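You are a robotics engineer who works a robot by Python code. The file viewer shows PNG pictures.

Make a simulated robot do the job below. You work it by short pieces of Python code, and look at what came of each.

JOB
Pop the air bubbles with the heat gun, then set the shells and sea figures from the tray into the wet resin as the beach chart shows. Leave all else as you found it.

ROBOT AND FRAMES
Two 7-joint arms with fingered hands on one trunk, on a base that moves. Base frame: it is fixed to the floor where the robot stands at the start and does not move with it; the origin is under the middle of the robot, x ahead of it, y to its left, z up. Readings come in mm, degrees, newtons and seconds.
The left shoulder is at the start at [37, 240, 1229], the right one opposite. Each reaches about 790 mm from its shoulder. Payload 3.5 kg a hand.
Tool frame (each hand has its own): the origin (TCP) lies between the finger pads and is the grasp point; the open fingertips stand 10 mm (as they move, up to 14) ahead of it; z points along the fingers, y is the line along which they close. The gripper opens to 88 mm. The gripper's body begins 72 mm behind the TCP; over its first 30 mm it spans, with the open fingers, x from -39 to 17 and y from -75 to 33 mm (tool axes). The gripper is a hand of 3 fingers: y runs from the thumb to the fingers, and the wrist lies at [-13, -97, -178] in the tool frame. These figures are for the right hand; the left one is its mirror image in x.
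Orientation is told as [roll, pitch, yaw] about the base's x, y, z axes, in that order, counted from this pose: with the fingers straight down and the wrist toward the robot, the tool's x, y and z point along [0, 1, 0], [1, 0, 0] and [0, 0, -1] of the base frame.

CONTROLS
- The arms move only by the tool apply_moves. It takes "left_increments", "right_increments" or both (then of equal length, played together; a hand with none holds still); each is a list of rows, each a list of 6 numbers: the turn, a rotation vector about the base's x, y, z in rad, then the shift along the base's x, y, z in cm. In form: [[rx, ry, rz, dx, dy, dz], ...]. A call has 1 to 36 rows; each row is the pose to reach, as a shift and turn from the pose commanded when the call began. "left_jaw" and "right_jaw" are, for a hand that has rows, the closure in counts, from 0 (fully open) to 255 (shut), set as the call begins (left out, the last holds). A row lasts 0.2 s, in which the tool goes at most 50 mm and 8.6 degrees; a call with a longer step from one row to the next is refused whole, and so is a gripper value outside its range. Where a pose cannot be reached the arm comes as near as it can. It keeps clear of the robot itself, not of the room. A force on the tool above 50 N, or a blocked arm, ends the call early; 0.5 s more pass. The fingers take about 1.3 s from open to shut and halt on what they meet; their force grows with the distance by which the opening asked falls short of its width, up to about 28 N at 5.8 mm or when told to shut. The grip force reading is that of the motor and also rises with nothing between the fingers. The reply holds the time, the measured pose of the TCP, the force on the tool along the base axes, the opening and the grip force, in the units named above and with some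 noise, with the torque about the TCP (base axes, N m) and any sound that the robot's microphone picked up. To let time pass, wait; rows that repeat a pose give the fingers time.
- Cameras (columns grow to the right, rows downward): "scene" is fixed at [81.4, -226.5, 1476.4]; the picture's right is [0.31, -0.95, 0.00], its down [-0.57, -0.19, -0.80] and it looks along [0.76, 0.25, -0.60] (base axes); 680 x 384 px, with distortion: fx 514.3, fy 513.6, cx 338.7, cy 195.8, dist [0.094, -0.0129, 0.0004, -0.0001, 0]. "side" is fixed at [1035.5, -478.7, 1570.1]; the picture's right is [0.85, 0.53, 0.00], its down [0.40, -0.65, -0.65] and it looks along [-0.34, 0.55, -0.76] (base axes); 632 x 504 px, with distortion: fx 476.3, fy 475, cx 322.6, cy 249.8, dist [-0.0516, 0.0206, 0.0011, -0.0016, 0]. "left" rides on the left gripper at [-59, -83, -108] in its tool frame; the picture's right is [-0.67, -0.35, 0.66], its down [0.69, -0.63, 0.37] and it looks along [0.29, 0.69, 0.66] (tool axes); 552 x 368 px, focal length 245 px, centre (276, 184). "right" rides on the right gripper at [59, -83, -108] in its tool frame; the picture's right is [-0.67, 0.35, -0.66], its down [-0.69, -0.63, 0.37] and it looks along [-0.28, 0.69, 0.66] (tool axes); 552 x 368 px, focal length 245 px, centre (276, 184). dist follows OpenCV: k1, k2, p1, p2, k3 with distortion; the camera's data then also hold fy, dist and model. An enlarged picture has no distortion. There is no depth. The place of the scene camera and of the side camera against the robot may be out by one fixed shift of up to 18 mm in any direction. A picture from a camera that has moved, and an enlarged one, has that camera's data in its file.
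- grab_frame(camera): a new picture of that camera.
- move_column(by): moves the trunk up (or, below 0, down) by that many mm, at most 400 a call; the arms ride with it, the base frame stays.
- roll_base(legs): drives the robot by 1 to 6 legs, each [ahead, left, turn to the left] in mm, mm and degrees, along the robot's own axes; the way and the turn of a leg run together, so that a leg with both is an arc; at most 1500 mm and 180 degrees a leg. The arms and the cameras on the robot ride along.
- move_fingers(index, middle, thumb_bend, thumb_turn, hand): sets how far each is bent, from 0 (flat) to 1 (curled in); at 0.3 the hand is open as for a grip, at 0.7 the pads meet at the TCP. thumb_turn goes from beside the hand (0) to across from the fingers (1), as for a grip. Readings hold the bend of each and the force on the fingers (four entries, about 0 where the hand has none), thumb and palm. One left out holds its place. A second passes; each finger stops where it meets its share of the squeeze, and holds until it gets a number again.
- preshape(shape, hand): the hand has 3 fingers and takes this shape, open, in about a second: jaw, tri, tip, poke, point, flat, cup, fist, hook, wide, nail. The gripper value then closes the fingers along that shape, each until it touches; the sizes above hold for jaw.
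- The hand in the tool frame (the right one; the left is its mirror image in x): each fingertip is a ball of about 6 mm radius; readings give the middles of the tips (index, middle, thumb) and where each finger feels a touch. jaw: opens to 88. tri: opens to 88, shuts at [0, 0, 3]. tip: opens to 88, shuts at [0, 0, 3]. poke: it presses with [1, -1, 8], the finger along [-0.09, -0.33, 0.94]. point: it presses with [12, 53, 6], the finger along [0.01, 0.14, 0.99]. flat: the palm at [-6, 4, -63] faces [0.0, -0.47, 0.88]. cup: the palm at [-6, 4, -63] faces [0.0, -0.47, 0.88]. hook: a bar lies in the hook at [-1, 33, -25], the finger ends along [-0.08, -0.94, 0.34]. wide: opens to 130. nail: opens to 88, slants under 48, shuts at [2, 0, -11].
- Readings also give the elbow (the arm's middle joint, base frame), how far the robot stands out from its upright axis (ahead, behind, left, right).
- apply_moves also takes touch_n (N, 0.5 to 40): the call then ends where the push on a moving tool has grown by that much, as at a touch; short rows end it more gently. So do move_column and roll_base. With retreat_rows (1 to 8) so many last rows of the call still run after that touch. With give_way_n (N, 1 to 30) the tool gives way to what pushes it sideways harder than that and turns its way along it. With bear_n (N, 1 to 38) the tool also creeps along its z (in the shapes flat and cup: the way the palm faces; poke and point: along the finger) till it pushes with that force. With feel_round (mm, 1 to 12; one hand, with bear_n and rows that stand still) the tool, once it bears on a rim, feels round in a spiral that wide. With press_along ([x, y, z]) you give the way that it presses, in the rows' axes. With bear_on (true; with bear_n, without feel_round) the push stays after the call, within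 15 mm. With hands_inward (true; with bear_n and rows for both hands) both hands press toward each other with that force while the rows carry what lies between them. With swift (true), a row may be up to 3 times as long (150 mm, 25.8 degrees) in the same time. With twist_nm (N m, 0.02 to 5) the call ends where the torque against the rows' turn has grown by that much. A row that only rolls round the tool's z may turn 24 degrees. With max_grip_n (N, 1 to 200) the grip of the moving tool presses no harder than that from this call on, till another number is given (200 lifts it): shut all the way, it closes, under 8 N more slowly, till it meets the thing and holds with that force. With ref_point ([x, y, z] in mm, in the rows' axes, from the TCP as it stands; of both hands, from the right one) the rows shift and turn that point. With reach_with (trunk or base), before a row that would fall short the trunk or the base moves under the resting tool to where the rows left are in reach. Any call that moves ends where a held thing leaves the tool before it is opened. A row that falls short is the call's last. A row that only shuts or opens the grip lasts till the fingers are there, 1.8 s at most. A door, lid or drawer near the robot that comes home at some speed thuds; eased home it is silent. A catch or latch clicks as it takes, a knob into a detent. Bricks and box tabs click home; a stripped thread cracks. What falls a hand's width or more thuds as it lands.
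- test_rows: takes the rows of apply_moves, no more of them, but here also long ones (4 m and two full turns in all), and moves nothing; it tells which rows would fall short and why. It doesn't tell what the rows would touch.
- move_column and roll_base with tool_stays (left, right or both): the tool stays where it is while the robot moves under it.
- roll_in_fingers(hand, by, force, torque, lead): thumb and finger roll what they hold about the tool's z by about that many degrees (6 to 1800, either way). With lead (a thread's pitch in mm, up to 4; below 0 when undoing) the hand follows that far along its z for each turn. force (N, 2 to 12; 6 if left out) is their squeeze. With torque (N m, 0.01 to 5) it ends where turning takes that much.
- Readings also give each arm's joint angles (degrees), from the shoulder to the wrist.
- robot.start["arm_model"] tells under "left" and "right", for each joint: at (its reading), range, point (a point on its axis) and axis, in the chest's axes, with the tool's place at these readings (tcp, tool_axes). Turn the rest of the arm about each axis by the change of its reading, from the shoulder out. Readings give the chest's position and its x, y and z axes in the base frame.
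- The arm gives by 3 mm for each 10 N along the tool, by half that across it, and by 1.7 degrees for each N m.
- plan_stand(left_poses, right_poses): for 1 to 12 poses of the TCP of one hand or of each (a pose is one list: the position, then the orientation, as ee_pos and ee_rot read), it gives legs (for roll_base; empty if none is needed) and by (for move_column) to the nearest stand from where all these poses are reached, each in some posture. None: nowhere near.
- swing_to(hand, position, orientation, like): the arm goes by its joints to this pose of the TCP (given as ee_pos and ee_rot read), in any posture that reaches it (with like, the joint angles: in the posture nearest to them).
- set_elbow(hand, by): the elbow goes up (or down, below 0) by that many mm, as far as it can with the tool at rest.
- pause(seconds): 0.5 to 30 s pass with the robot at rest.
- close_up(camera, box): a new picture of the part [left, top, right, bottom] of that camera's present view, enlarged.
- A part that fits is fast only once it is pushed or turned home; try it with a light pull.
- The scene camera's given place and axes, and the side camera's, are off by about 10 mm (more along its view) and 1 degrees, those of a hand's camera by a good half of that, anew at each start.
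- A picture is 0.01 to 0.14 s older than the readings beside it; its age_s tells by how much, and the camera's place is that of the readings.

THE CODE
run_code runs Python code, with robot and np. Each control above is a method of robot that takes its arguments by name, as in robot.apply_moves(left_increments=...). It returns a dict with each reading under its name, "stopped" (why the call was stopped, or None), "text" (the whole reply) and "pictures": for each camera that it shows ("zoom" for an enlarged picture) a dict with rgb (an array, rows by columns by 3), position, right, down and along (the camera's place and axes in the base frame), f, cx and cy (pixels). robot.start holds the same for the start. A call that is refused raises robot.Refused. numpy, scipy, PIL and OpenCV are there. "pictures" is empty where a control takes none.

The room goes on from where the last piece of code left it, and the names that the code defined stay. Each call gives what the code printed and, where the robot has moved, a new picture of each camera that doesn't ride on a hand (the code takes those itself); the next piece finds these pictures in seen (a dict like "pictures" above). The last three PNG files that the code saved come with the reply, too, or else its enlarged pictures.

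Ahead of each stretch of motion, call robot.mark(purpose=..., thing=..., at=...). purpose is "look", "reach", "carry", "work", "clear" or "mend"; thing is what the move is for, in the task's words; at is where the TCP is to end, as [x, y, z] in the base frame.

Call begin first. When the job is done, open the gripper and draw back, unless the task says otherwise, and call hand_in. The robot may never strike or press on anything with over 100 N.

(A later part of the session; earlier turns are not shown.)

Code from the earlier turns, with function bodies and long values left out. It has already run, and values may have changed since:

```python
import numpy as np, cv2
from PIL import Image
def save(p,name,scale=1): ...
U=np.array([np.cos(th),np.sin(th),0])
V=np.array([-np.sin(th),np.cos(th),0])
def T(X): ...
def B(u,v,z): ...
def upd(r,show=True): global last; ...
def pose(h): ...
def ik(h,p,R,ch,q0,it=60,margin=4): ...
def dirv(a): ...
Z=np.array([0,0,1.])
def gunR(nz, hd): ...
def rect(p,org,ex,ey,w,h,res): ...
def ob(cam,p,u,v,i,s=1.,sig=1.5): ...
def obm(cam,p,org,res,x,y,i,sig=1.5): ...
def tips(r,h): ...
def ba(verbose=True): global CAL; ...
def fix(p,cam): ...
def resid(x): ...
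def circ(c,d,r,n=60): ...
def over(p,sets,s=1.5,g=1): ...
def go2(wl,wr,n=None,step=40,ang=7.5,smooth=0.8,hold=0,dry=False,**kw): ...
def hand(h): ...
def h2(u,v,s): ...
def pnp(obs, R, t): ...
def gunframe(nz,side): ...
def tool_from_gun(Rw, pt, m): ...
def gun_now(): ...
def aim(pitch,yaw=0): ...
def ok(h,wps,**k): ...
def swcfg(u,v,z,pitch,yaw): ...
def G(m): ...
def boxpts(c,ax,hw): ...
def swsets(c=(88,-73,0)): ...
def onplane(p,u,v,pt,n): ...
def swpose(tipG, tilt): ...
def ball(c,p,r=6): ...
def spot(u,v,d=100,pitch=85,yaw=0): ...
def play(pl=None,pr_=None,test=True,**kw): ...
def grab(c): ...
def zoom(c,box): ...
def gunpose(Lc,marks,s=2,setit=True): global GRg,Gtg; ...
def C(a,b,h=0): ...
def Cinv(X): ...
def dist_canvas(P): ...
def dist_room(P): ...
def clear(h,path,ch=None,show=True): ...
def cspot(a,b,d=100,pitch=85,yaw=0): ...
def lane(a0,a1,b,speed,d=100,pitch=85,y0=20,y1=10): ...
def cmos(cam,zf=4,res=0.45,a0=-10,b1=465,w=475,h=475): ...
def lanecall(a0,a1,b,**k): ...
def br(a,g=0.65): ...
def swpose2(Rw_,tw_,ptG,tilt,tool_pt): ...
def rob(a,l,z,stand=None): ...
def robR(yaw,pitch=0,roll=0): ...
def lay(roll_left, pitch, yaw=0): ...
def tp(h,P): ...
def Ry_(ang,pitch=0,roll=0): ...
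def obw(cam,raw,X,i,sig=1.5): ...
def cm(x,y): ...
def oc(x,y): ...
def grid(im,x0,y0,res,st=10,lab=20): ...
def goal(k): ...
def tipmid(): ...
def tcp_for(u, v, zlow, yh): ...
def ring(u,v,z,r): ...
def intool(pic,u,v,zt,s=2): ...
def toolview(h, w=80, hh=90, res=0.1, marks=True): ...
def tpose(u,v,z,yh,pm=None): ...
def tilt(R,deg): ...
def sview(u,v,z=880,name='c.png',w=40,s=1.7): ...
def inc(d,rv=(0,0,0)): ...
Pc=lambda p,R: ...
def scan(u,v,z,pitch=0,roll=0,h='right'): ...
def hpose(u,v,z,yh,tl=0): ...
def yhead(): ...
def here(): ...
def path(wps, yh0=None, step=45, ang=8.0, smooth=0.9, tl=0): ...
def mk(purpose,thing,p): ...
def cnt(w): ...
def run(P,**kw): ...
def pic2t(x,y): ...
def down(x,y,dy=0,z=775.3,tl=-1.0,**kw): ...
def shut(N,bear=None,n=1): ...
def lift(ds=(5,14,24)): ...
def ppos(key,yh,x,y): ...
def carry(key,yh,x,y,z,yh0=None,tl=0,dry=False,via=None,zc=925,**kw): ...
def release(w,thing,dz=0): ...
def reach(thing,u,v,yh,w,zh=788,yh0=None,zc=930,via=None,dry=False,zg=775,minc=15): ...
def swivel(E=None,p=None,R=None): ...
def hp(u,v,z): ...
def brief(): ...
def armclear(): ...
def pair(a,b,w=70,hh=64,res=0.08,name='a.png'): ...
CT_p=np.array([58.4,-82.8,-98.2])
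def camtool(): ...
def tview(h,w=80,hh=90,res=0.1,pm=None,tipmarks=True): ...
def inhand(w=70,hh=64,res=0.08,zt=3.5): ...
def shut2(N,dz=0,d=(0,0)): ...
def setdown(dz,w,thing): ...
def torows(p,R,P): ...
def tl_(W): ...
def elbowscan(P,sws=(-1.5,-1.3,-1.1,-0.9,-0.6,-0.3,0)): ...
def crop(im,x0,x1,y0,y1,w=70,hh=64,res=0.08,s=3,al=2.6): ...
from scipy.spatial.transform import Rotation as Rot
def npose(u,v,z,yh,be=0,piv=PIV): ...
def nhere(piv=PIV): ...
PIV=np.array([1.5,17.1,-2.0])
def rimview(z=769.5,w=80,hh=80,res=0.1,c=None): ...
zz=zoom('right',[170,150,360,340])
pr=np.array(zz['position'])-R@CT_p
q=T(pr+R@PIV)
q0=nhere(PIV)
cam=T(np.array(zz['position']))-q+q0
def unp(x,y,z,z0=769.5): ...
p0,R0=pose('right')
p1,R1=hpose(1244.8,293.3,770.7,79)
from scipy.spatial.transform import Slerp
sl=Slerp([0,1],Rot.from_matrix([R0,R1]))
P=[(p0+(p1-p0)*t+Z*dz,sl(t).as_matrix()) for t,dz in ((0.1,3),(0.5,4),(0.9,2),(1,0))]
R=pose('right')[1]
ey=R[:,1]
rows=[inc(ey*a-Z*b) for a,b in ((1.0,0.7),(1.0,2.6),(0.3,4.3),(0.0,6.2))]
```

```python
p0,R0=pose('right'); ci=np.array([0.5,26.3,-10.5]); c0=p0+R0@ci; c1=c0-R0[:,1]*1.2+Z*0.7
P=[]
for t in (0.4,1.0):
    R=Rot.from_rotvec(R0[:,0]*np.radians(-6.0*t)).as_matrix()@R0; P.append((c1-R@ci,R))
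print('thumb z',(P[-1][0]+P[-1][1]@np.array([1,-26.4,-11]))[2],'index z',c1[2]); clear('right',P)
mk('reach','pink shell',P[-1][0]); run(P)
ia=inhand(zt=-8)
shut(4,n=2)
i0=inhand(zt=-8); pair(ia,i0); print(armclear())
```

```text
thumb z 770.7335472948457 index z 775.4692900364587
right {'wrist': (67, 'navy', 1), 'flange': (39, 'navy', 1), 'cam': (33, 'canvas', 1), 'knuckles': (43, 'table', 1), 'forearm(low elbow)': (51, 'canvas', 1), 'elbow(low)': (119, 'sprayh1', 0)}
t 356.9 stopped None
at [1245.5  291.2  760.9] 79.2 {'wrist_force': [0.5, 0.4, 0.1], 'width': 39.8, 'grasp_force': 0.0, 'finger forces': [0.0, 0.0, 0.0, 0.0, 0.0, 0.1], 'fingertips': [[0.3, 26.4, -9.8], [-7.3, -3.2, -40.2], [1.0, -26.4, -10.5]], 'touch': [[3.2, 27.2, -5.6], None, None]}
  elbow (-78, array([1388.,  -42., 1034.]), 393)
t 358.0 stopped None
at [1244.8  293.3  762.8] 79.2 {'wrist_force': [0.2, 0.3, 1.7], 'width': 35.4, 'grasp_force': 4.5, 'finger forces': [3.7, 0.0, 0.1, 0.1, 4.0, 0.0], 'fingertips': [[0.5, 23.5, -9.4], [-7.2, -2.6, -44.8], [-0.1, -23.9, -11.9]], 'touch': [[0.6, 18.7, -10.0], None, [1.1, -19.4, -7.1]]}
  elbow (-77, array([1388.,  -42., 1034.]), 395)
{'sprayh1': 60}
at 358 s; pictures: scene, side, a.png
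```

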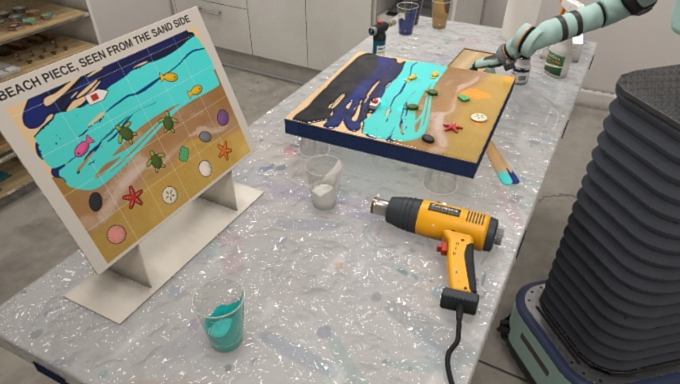

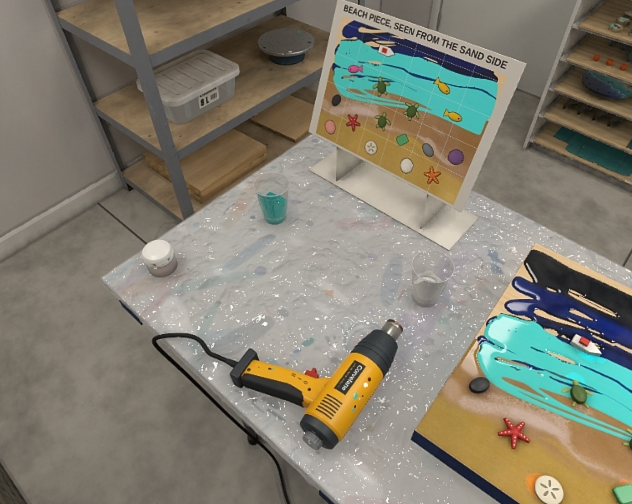

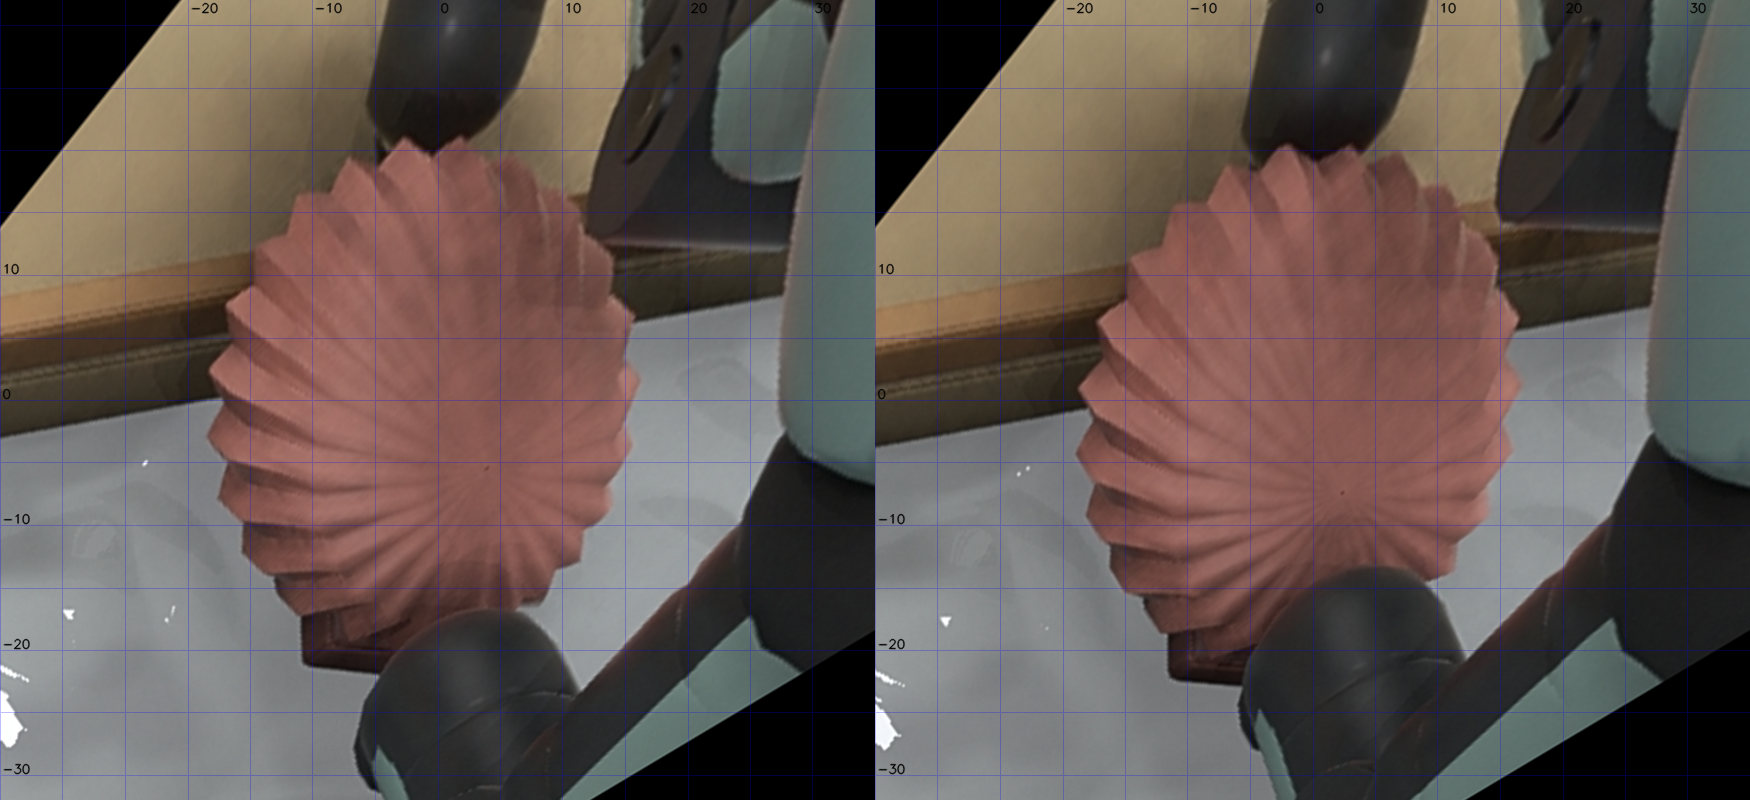

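```python
mk('carry','pink shell',pose('right')[0]+Z*12)
lift((3,7,12))
i1=inhand(zt=-8); pair(i0,i1)
```

```text
t 359.1 stopped None
at [1244.8  292.3  773.6] 79.2 {'wrist_force': [0.2, -0.3, -0.5], 'width': 34.1, 'grasp_force': 4.4, 'finger forces': [3.2, 0.0, 0.0, 0.0, 3.3, 0.0], 'fingertips': [[0.5, 23.5, -9.4], [-7.2, -2.6, -44.8], [1.4, -24.7, -11.9]], 'touch': [[0.9, 19.4, -8.8], None, [0.7, -19.7, -6.6]]}
  elbow (-77, array([1393.,  -41., 1035.]), 386)
at 359 s; pictures: scene, side, a.png
```

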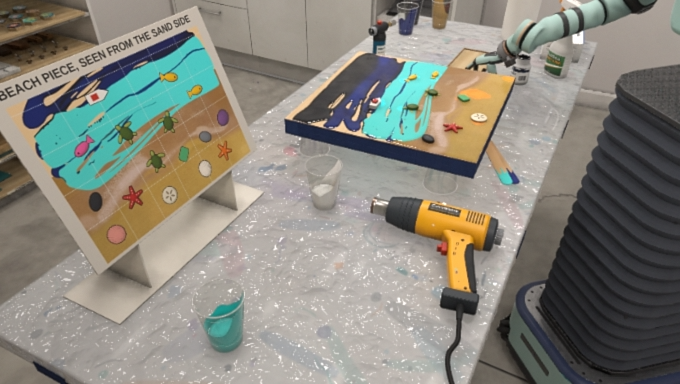

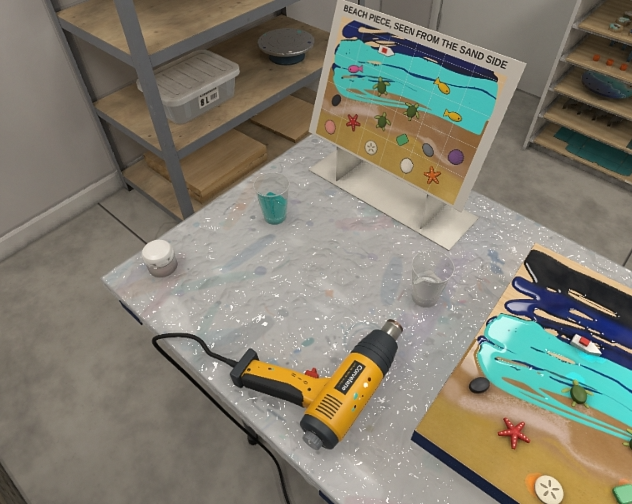

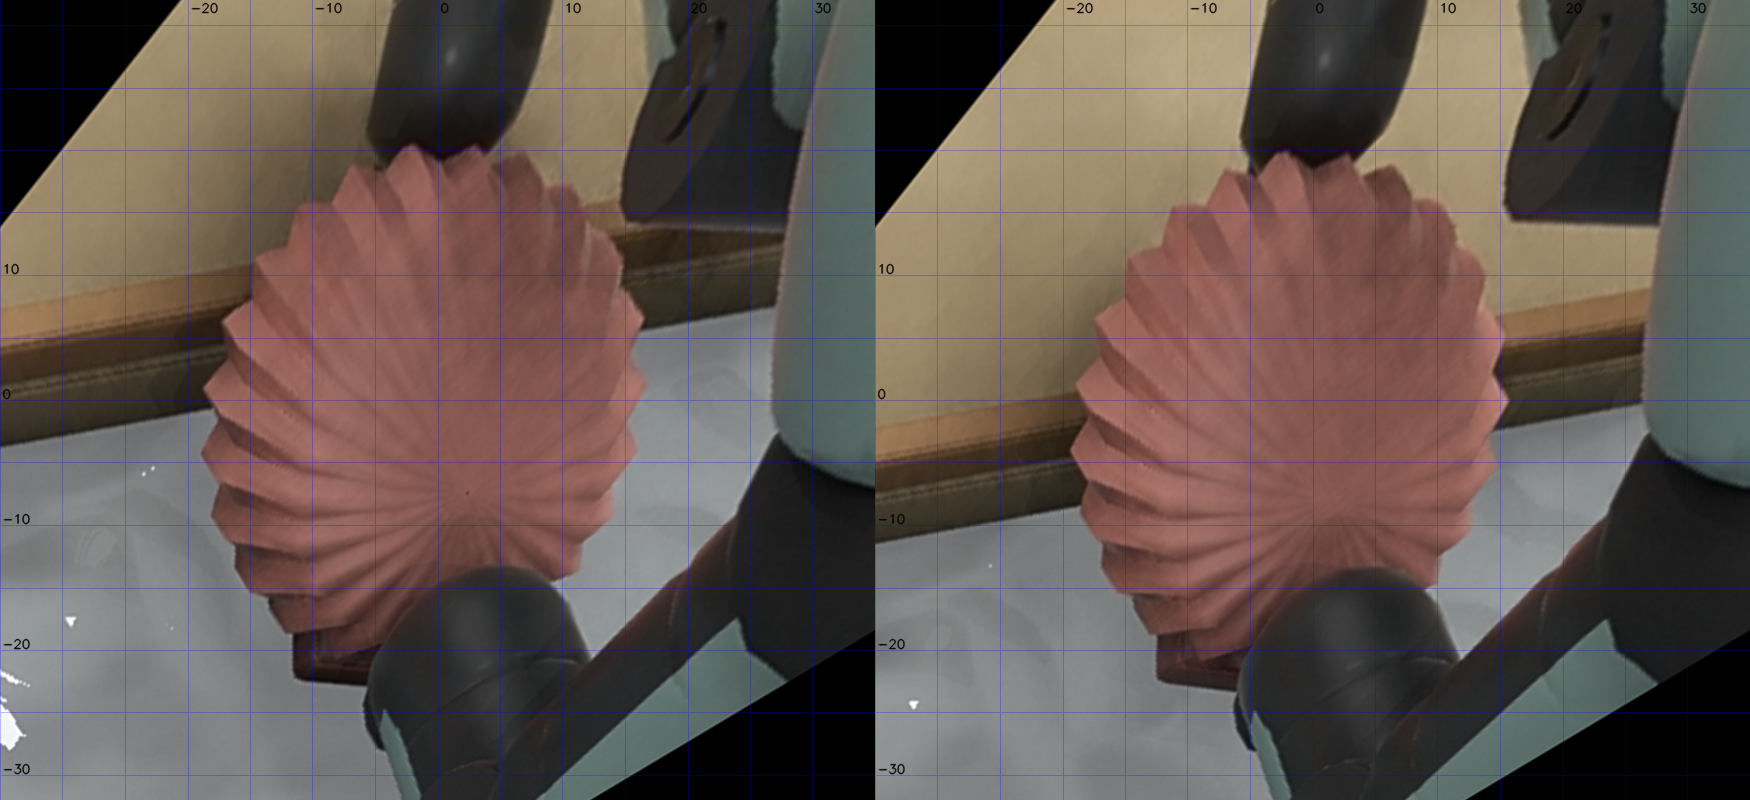

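```python
r=upd(robot.pause(seconds=2.0)); brief()
i2=inhand(zt=-8); pair(i1,i2)
```

```text
t 361.1 stopped None
at [1244.5  292.4  773.6] 79.2 {'wrist_force': [0.1, 0.0, 0.1], 'width': 34.1, 'grasp_force': 4.3, 'finger forces': [3.4, 0.0, 0.0, 0.1, 3.4, 0.1], 'fingertips': [[0.5, 23.5, -9.4], [-7.2, -2.6, -44.8], [1.4, -24.7, -11.9]], 'touch': [[1.9, 19.1, -9.1], None, [1.6, -20.6, -5.6]]}
  elbow (-78, array([1397.,  -42., 1036.]), 386)
at 361 s; pictures: scene, side, a.png
```

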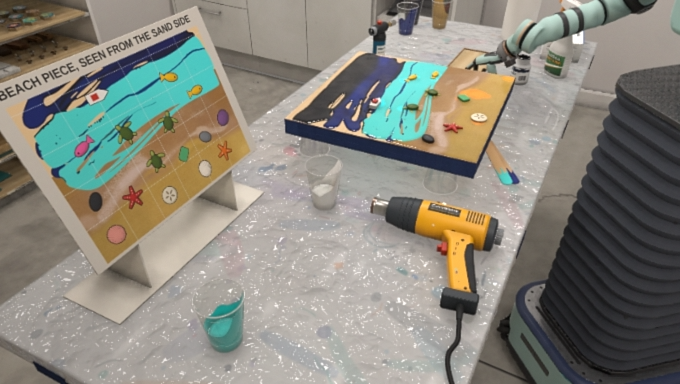

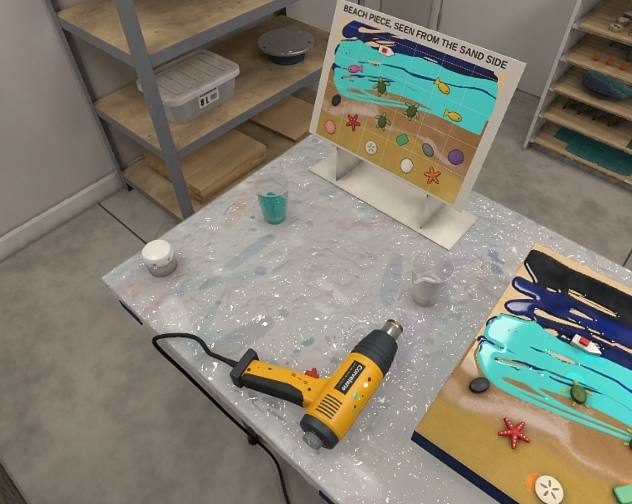

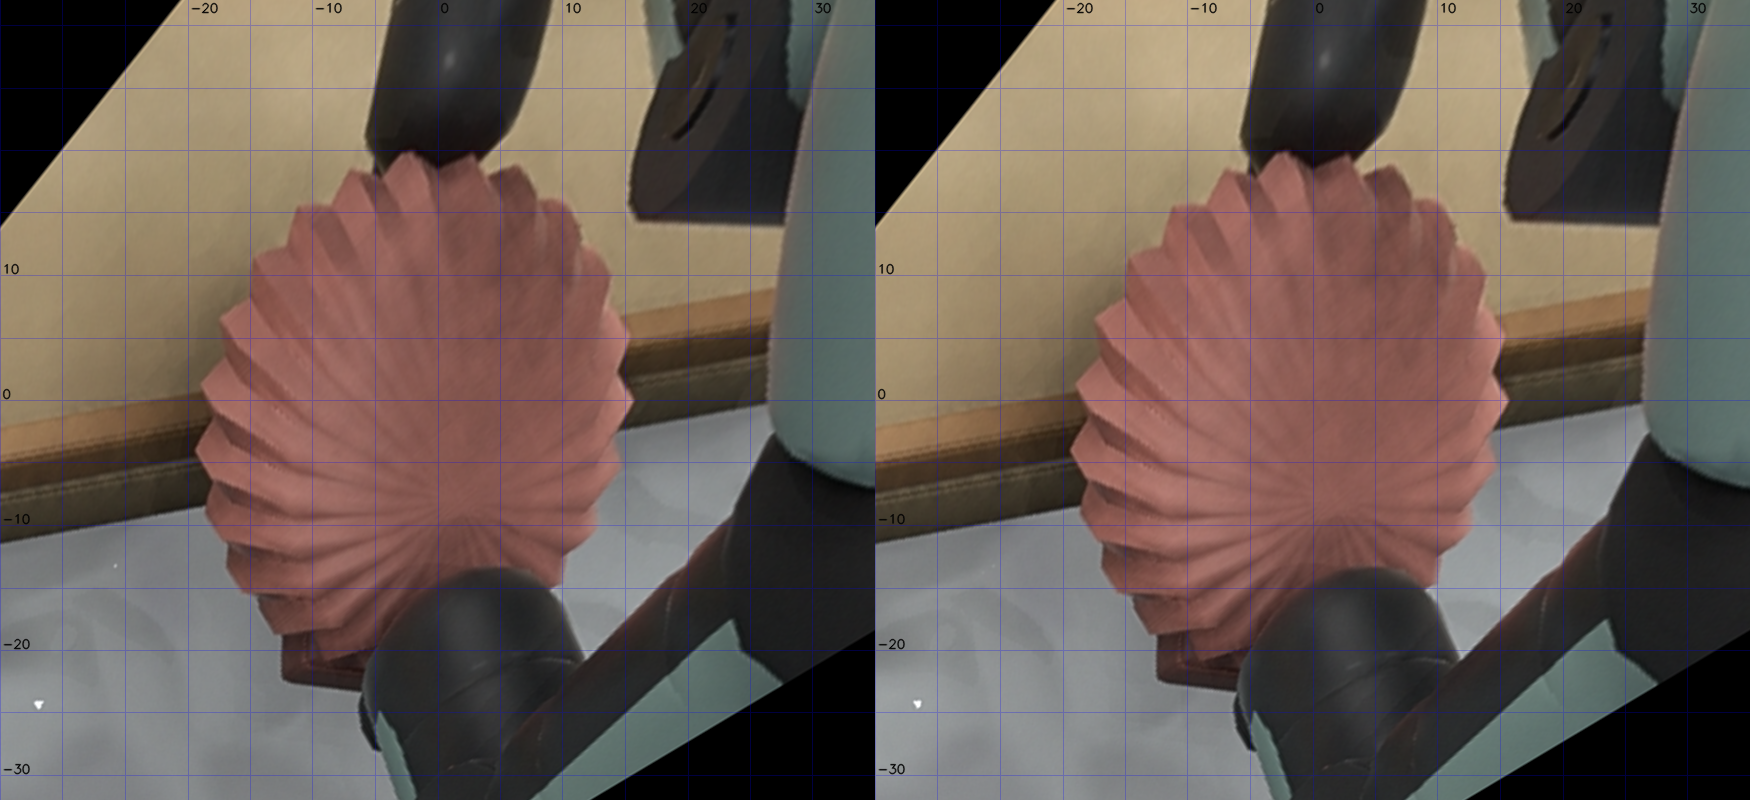

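```python
def tpath(wps,be0,be1,piv,yh0=None,step=45):
    # like path(), for a tool point piv, with a tilt about the tool's x that runs from be0 to be1
    u,v,z=nhere(piv); y=yhead()
    if yh0 is not None: y+=360*round((yh0-y)/360)
    W=np.array([(u,v,z,y)]+list(wps),float); d=np.diff(W,axis=0)
    c=np.r_[0,np.cumsum(np.maximum(np.maximum(np.linalg.norm(d[:,:3],axis=1)/step,np.abs(d[:,3])/7.8),1e-3))]; tot=c[-1]
    n=max(1,int(np.ceil(tot+(1.2 if tot>2 else 0)))); w=np.ones(n)
    if n>=4: w[0]=0.5; w[-1]=0.3
    f=lambda t: np.array([np.interp(t,c,W[:,k]) for k in range(4)]); out=[]
    for t in np.cumsum(w)/w.sum()*tot:
        h=max(0,min(0.9,t,tot-t)); x=np.mean([f(t+e*h) for e in np.linspace(-1,1,9)],0)
        out.append(npose(*x,be=be0+(be1-be0)*min(1,t/tot*1.15),piv=piv))
    return out
SC=np.array([1.5,-0.4,-2.7]); g=goal('pink'); print(g,nhere(SC))
P=tpath([(1243,292,860,82),(1205,280,922,88),(1100,255,918,96),(735,184,912,118),(g[0],g[1],900,120)],-6,8,SC)+[npose(g[0],g[1],z,120,8,SC) for z in (890,884,882)]
c=clear('right',P); print(len(P),tp('right',P))
if min(v_[0] for v_ in c.values())>=15:
    mk('carry','pink shell',npose(g[0],g[1],874,120,8,SC)[0]); r=run(P)
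    i3=inhand(zt=-8); pair(i2,i3); sview(g[0],g[1],885,w=34)
```

```text
(np.float64(709.7499336295539), np.float64(179.95159712892317), 116.05) [1245.3  294.   776.5]
right {'wrist': (94, 'navy', 0), 'flange': (58, 'navy', 0), 'cam': (40, 'canvas', 0), 'knuckles': (52, 'canvas', 18), 'forearm(low elbow)': (54, 'sprayh1', 6), 'elbow(low)': (42, 'sprayh1', 6)}
19 every row is in reach
t 362.9 stopped stopped in row 8 (right hand): the held thing left the tool; the commanded pose is now the measured one
at [1117.4  256.2  914.5] 94.4 {'wrist_force': [-0.5, -0.2, -0.3], 'width': 20.8, 'grasp_force': 0.1, 'finger forces': [0.0, 0.1, 0.1, 0.0, 0.0, 0.0], 'fingertips': [[1.6, 13.6, -9.7], [-7.4, -3.5, -39.4], [1.1, -16.9, -12.0]], 'touch': [[1.9, 19.1, -9.1], None, [1.6, -20.6, -5.6]]}
  elbow (-76, array([1398.,   49., 1091.]), 265)
['heard: thud']
at 364 s; pictures: scene, side, a.png, c.png
```

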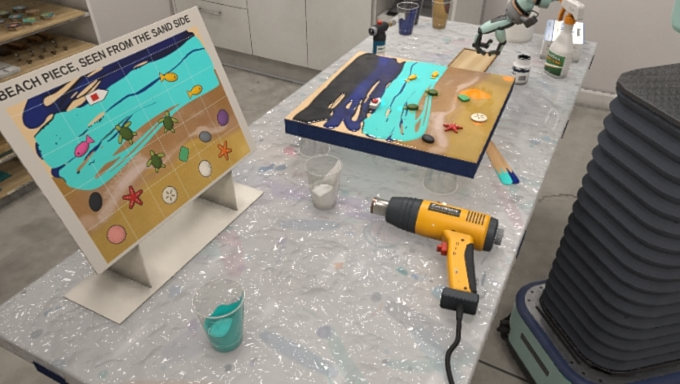

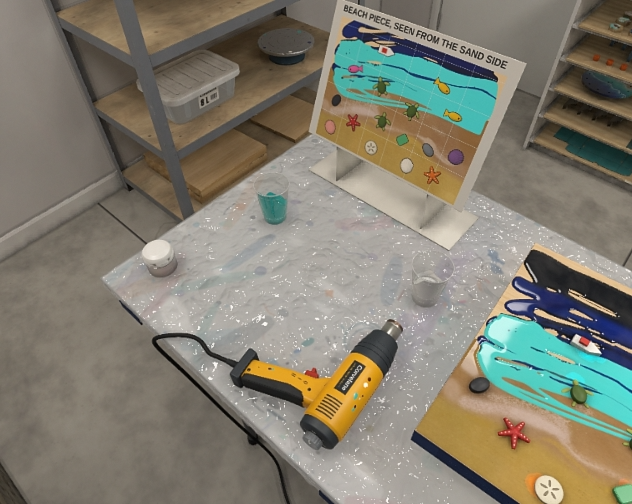

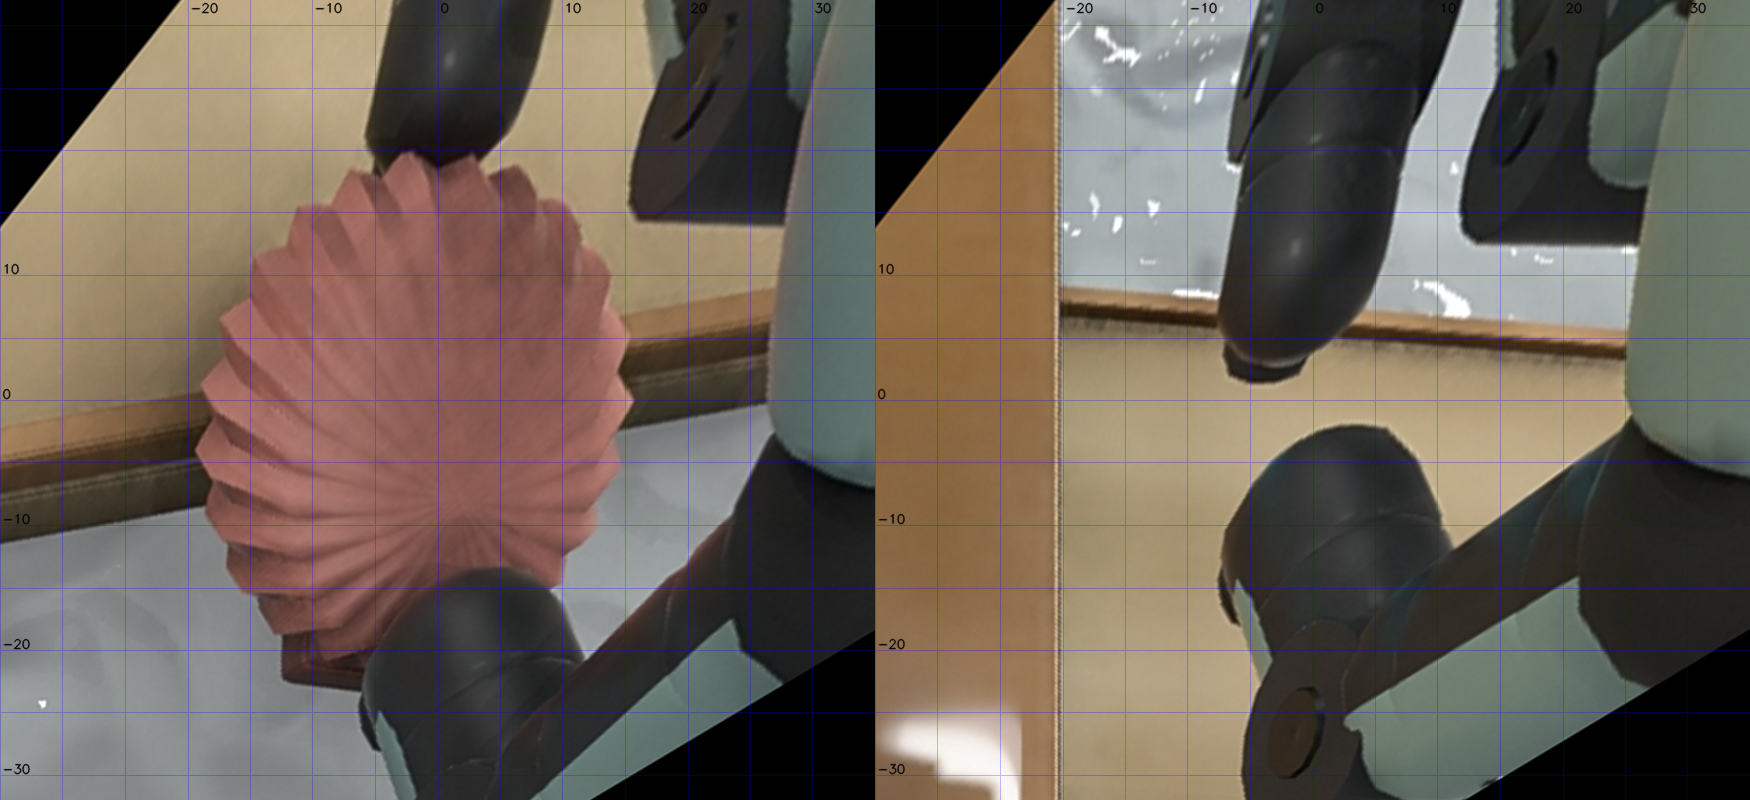

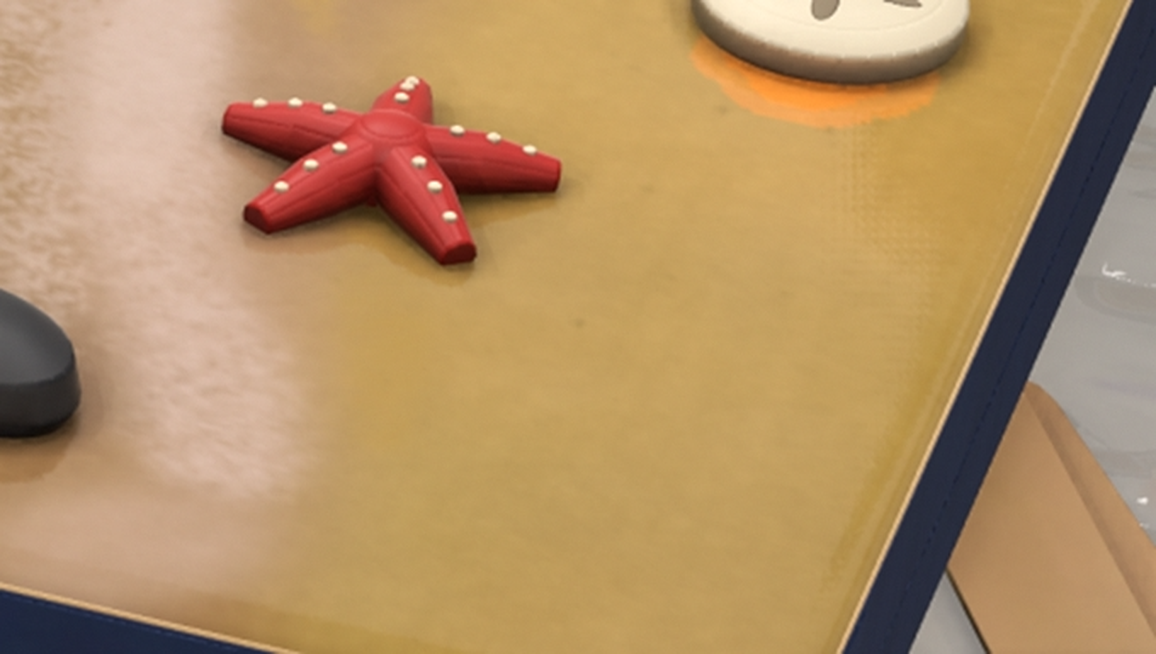

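```python
f0=grab('right'); save(f0,'a.png',2.0)
zs_=zoom('scene',[420,30,600,150]); save(zs_,'b.png',1.8)
f1=grab('left'); save(f1,'c.png',2.0)
```

```text
at 364 s; pictures: a.png, b.png, c.png
```

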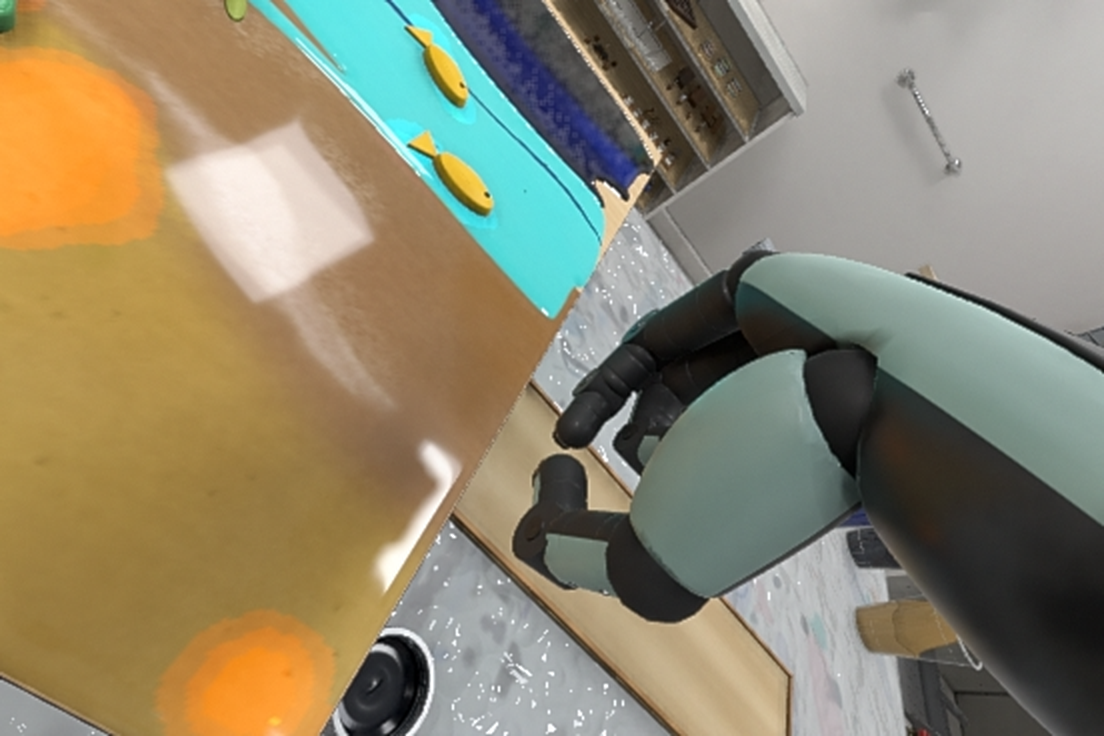

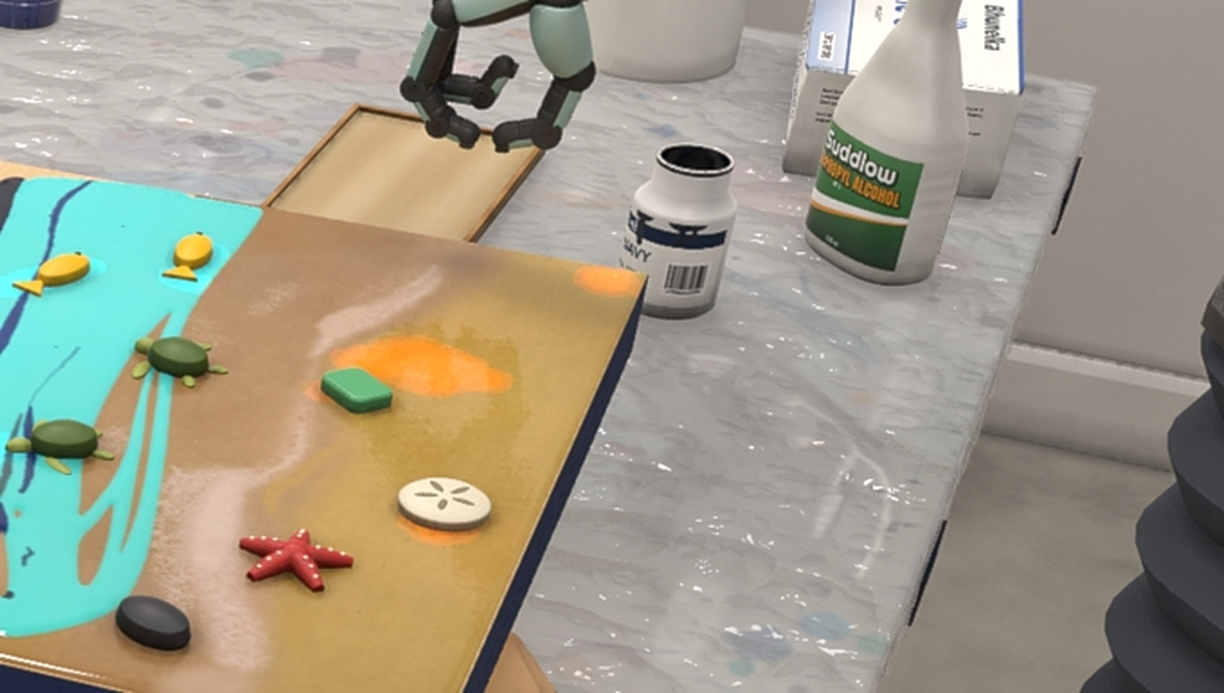

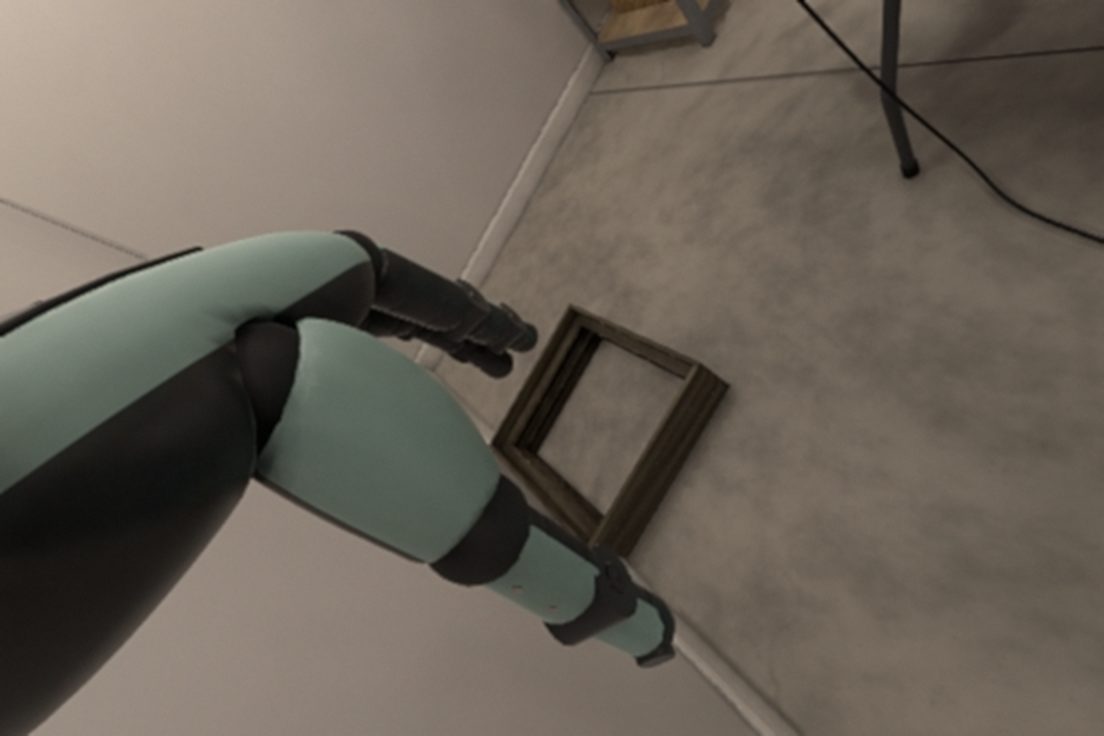

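```python
u0,v0,z0=here()
P=path([(1200,262,915,125),(1235,275,850,165),(1235,280,830,170)])
c=clear('right',P); print(len(P),tp('right',P))
if min(v_[0] for v_ in c.values())>=15:
    mk('mend','pink shell',P[-1][0]); r=run(P,right_jaw=cnt(45)); print(armclear())
    f0=grab('right'); save(f0,'a.png',2.0)
```

```text
right {'wrist': (123, 'navy', 10), 'flange': (88, 'navy', 10), 'cam': (81, 'navy', 10), 'knuckles': (78, 'canvas', 10), 'forearm(low elbow)': (38, 'sprayh1', 10), 'elbow(low)': (57, 'sprayh1', 10)}
11 every row is in reach
t 366.3 stopped None
at [1233.8  281.   829.8] 170.2 {'wrist_force': [-0.5, 0.2, 0.2], 'width': 44.4, 'grasp_force': 0.0, 'finger forces': [0.0, 0.0, 0.0, 0.0, 0.0, 0.0], 'fingertips': [[-0.6, 28.2, -11.0], [-7.9, -2.8, -38.5], [0.1, -28.6, -10.8]], 'touch': [[1.9, 19.1, -9.1], None, [1.6, -20.6, -5.6]]}
  elbow (-92, array([1422.,   30., 1120.]), 450)
{'sprayh1': 60}
at 366 s; pictures: scene, side, a.png
```

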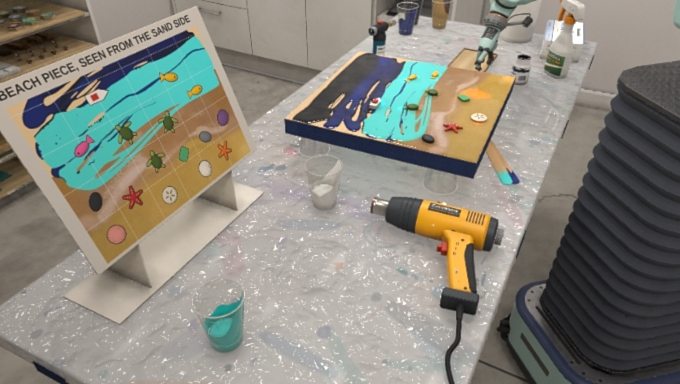

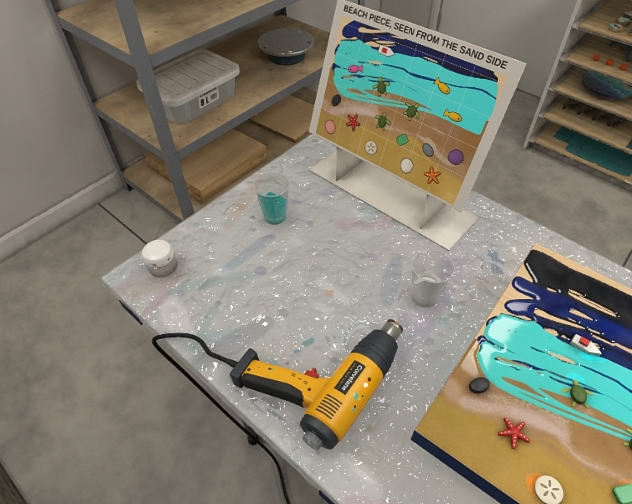

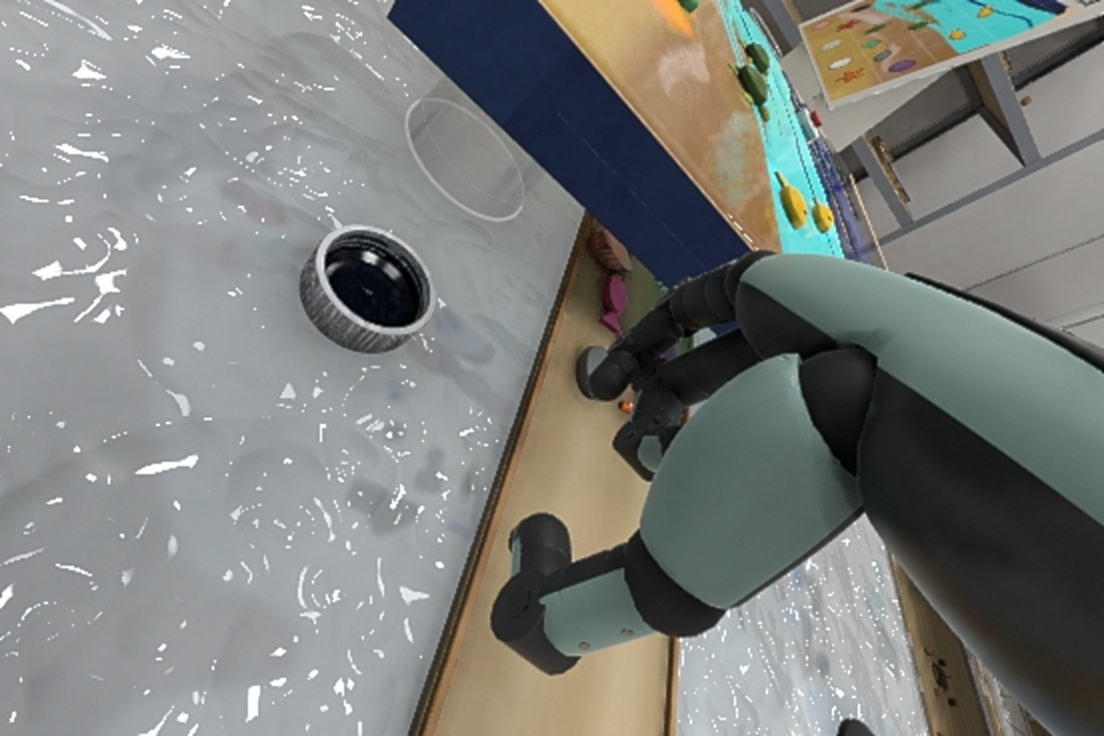

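```python
z1=zoom('right',[270,95,345,175]); z1b=dict(z1); z1b['rgb']=cv2.convertScaleAbs(z1['rgb'],alpha=1.9); save(z1b,'a.png',2.2)
m=rect(f0,B(930,440,762),U,-V,400,330,0.35); Image.fromarray(grid(m,930,440,0.35,st=20,lab=40)).save('b.png')
s=zoom('scene',[400,0,620,124]); m=rect(s,B(1200,660,762),U,-V,660,660,0.6); Image.fromarray(grid(m,1200,660,0.6,st=20,lab=60)).save('c.png')
```

```text
at 366 s; pictures: a.png, b.png, c.png
```

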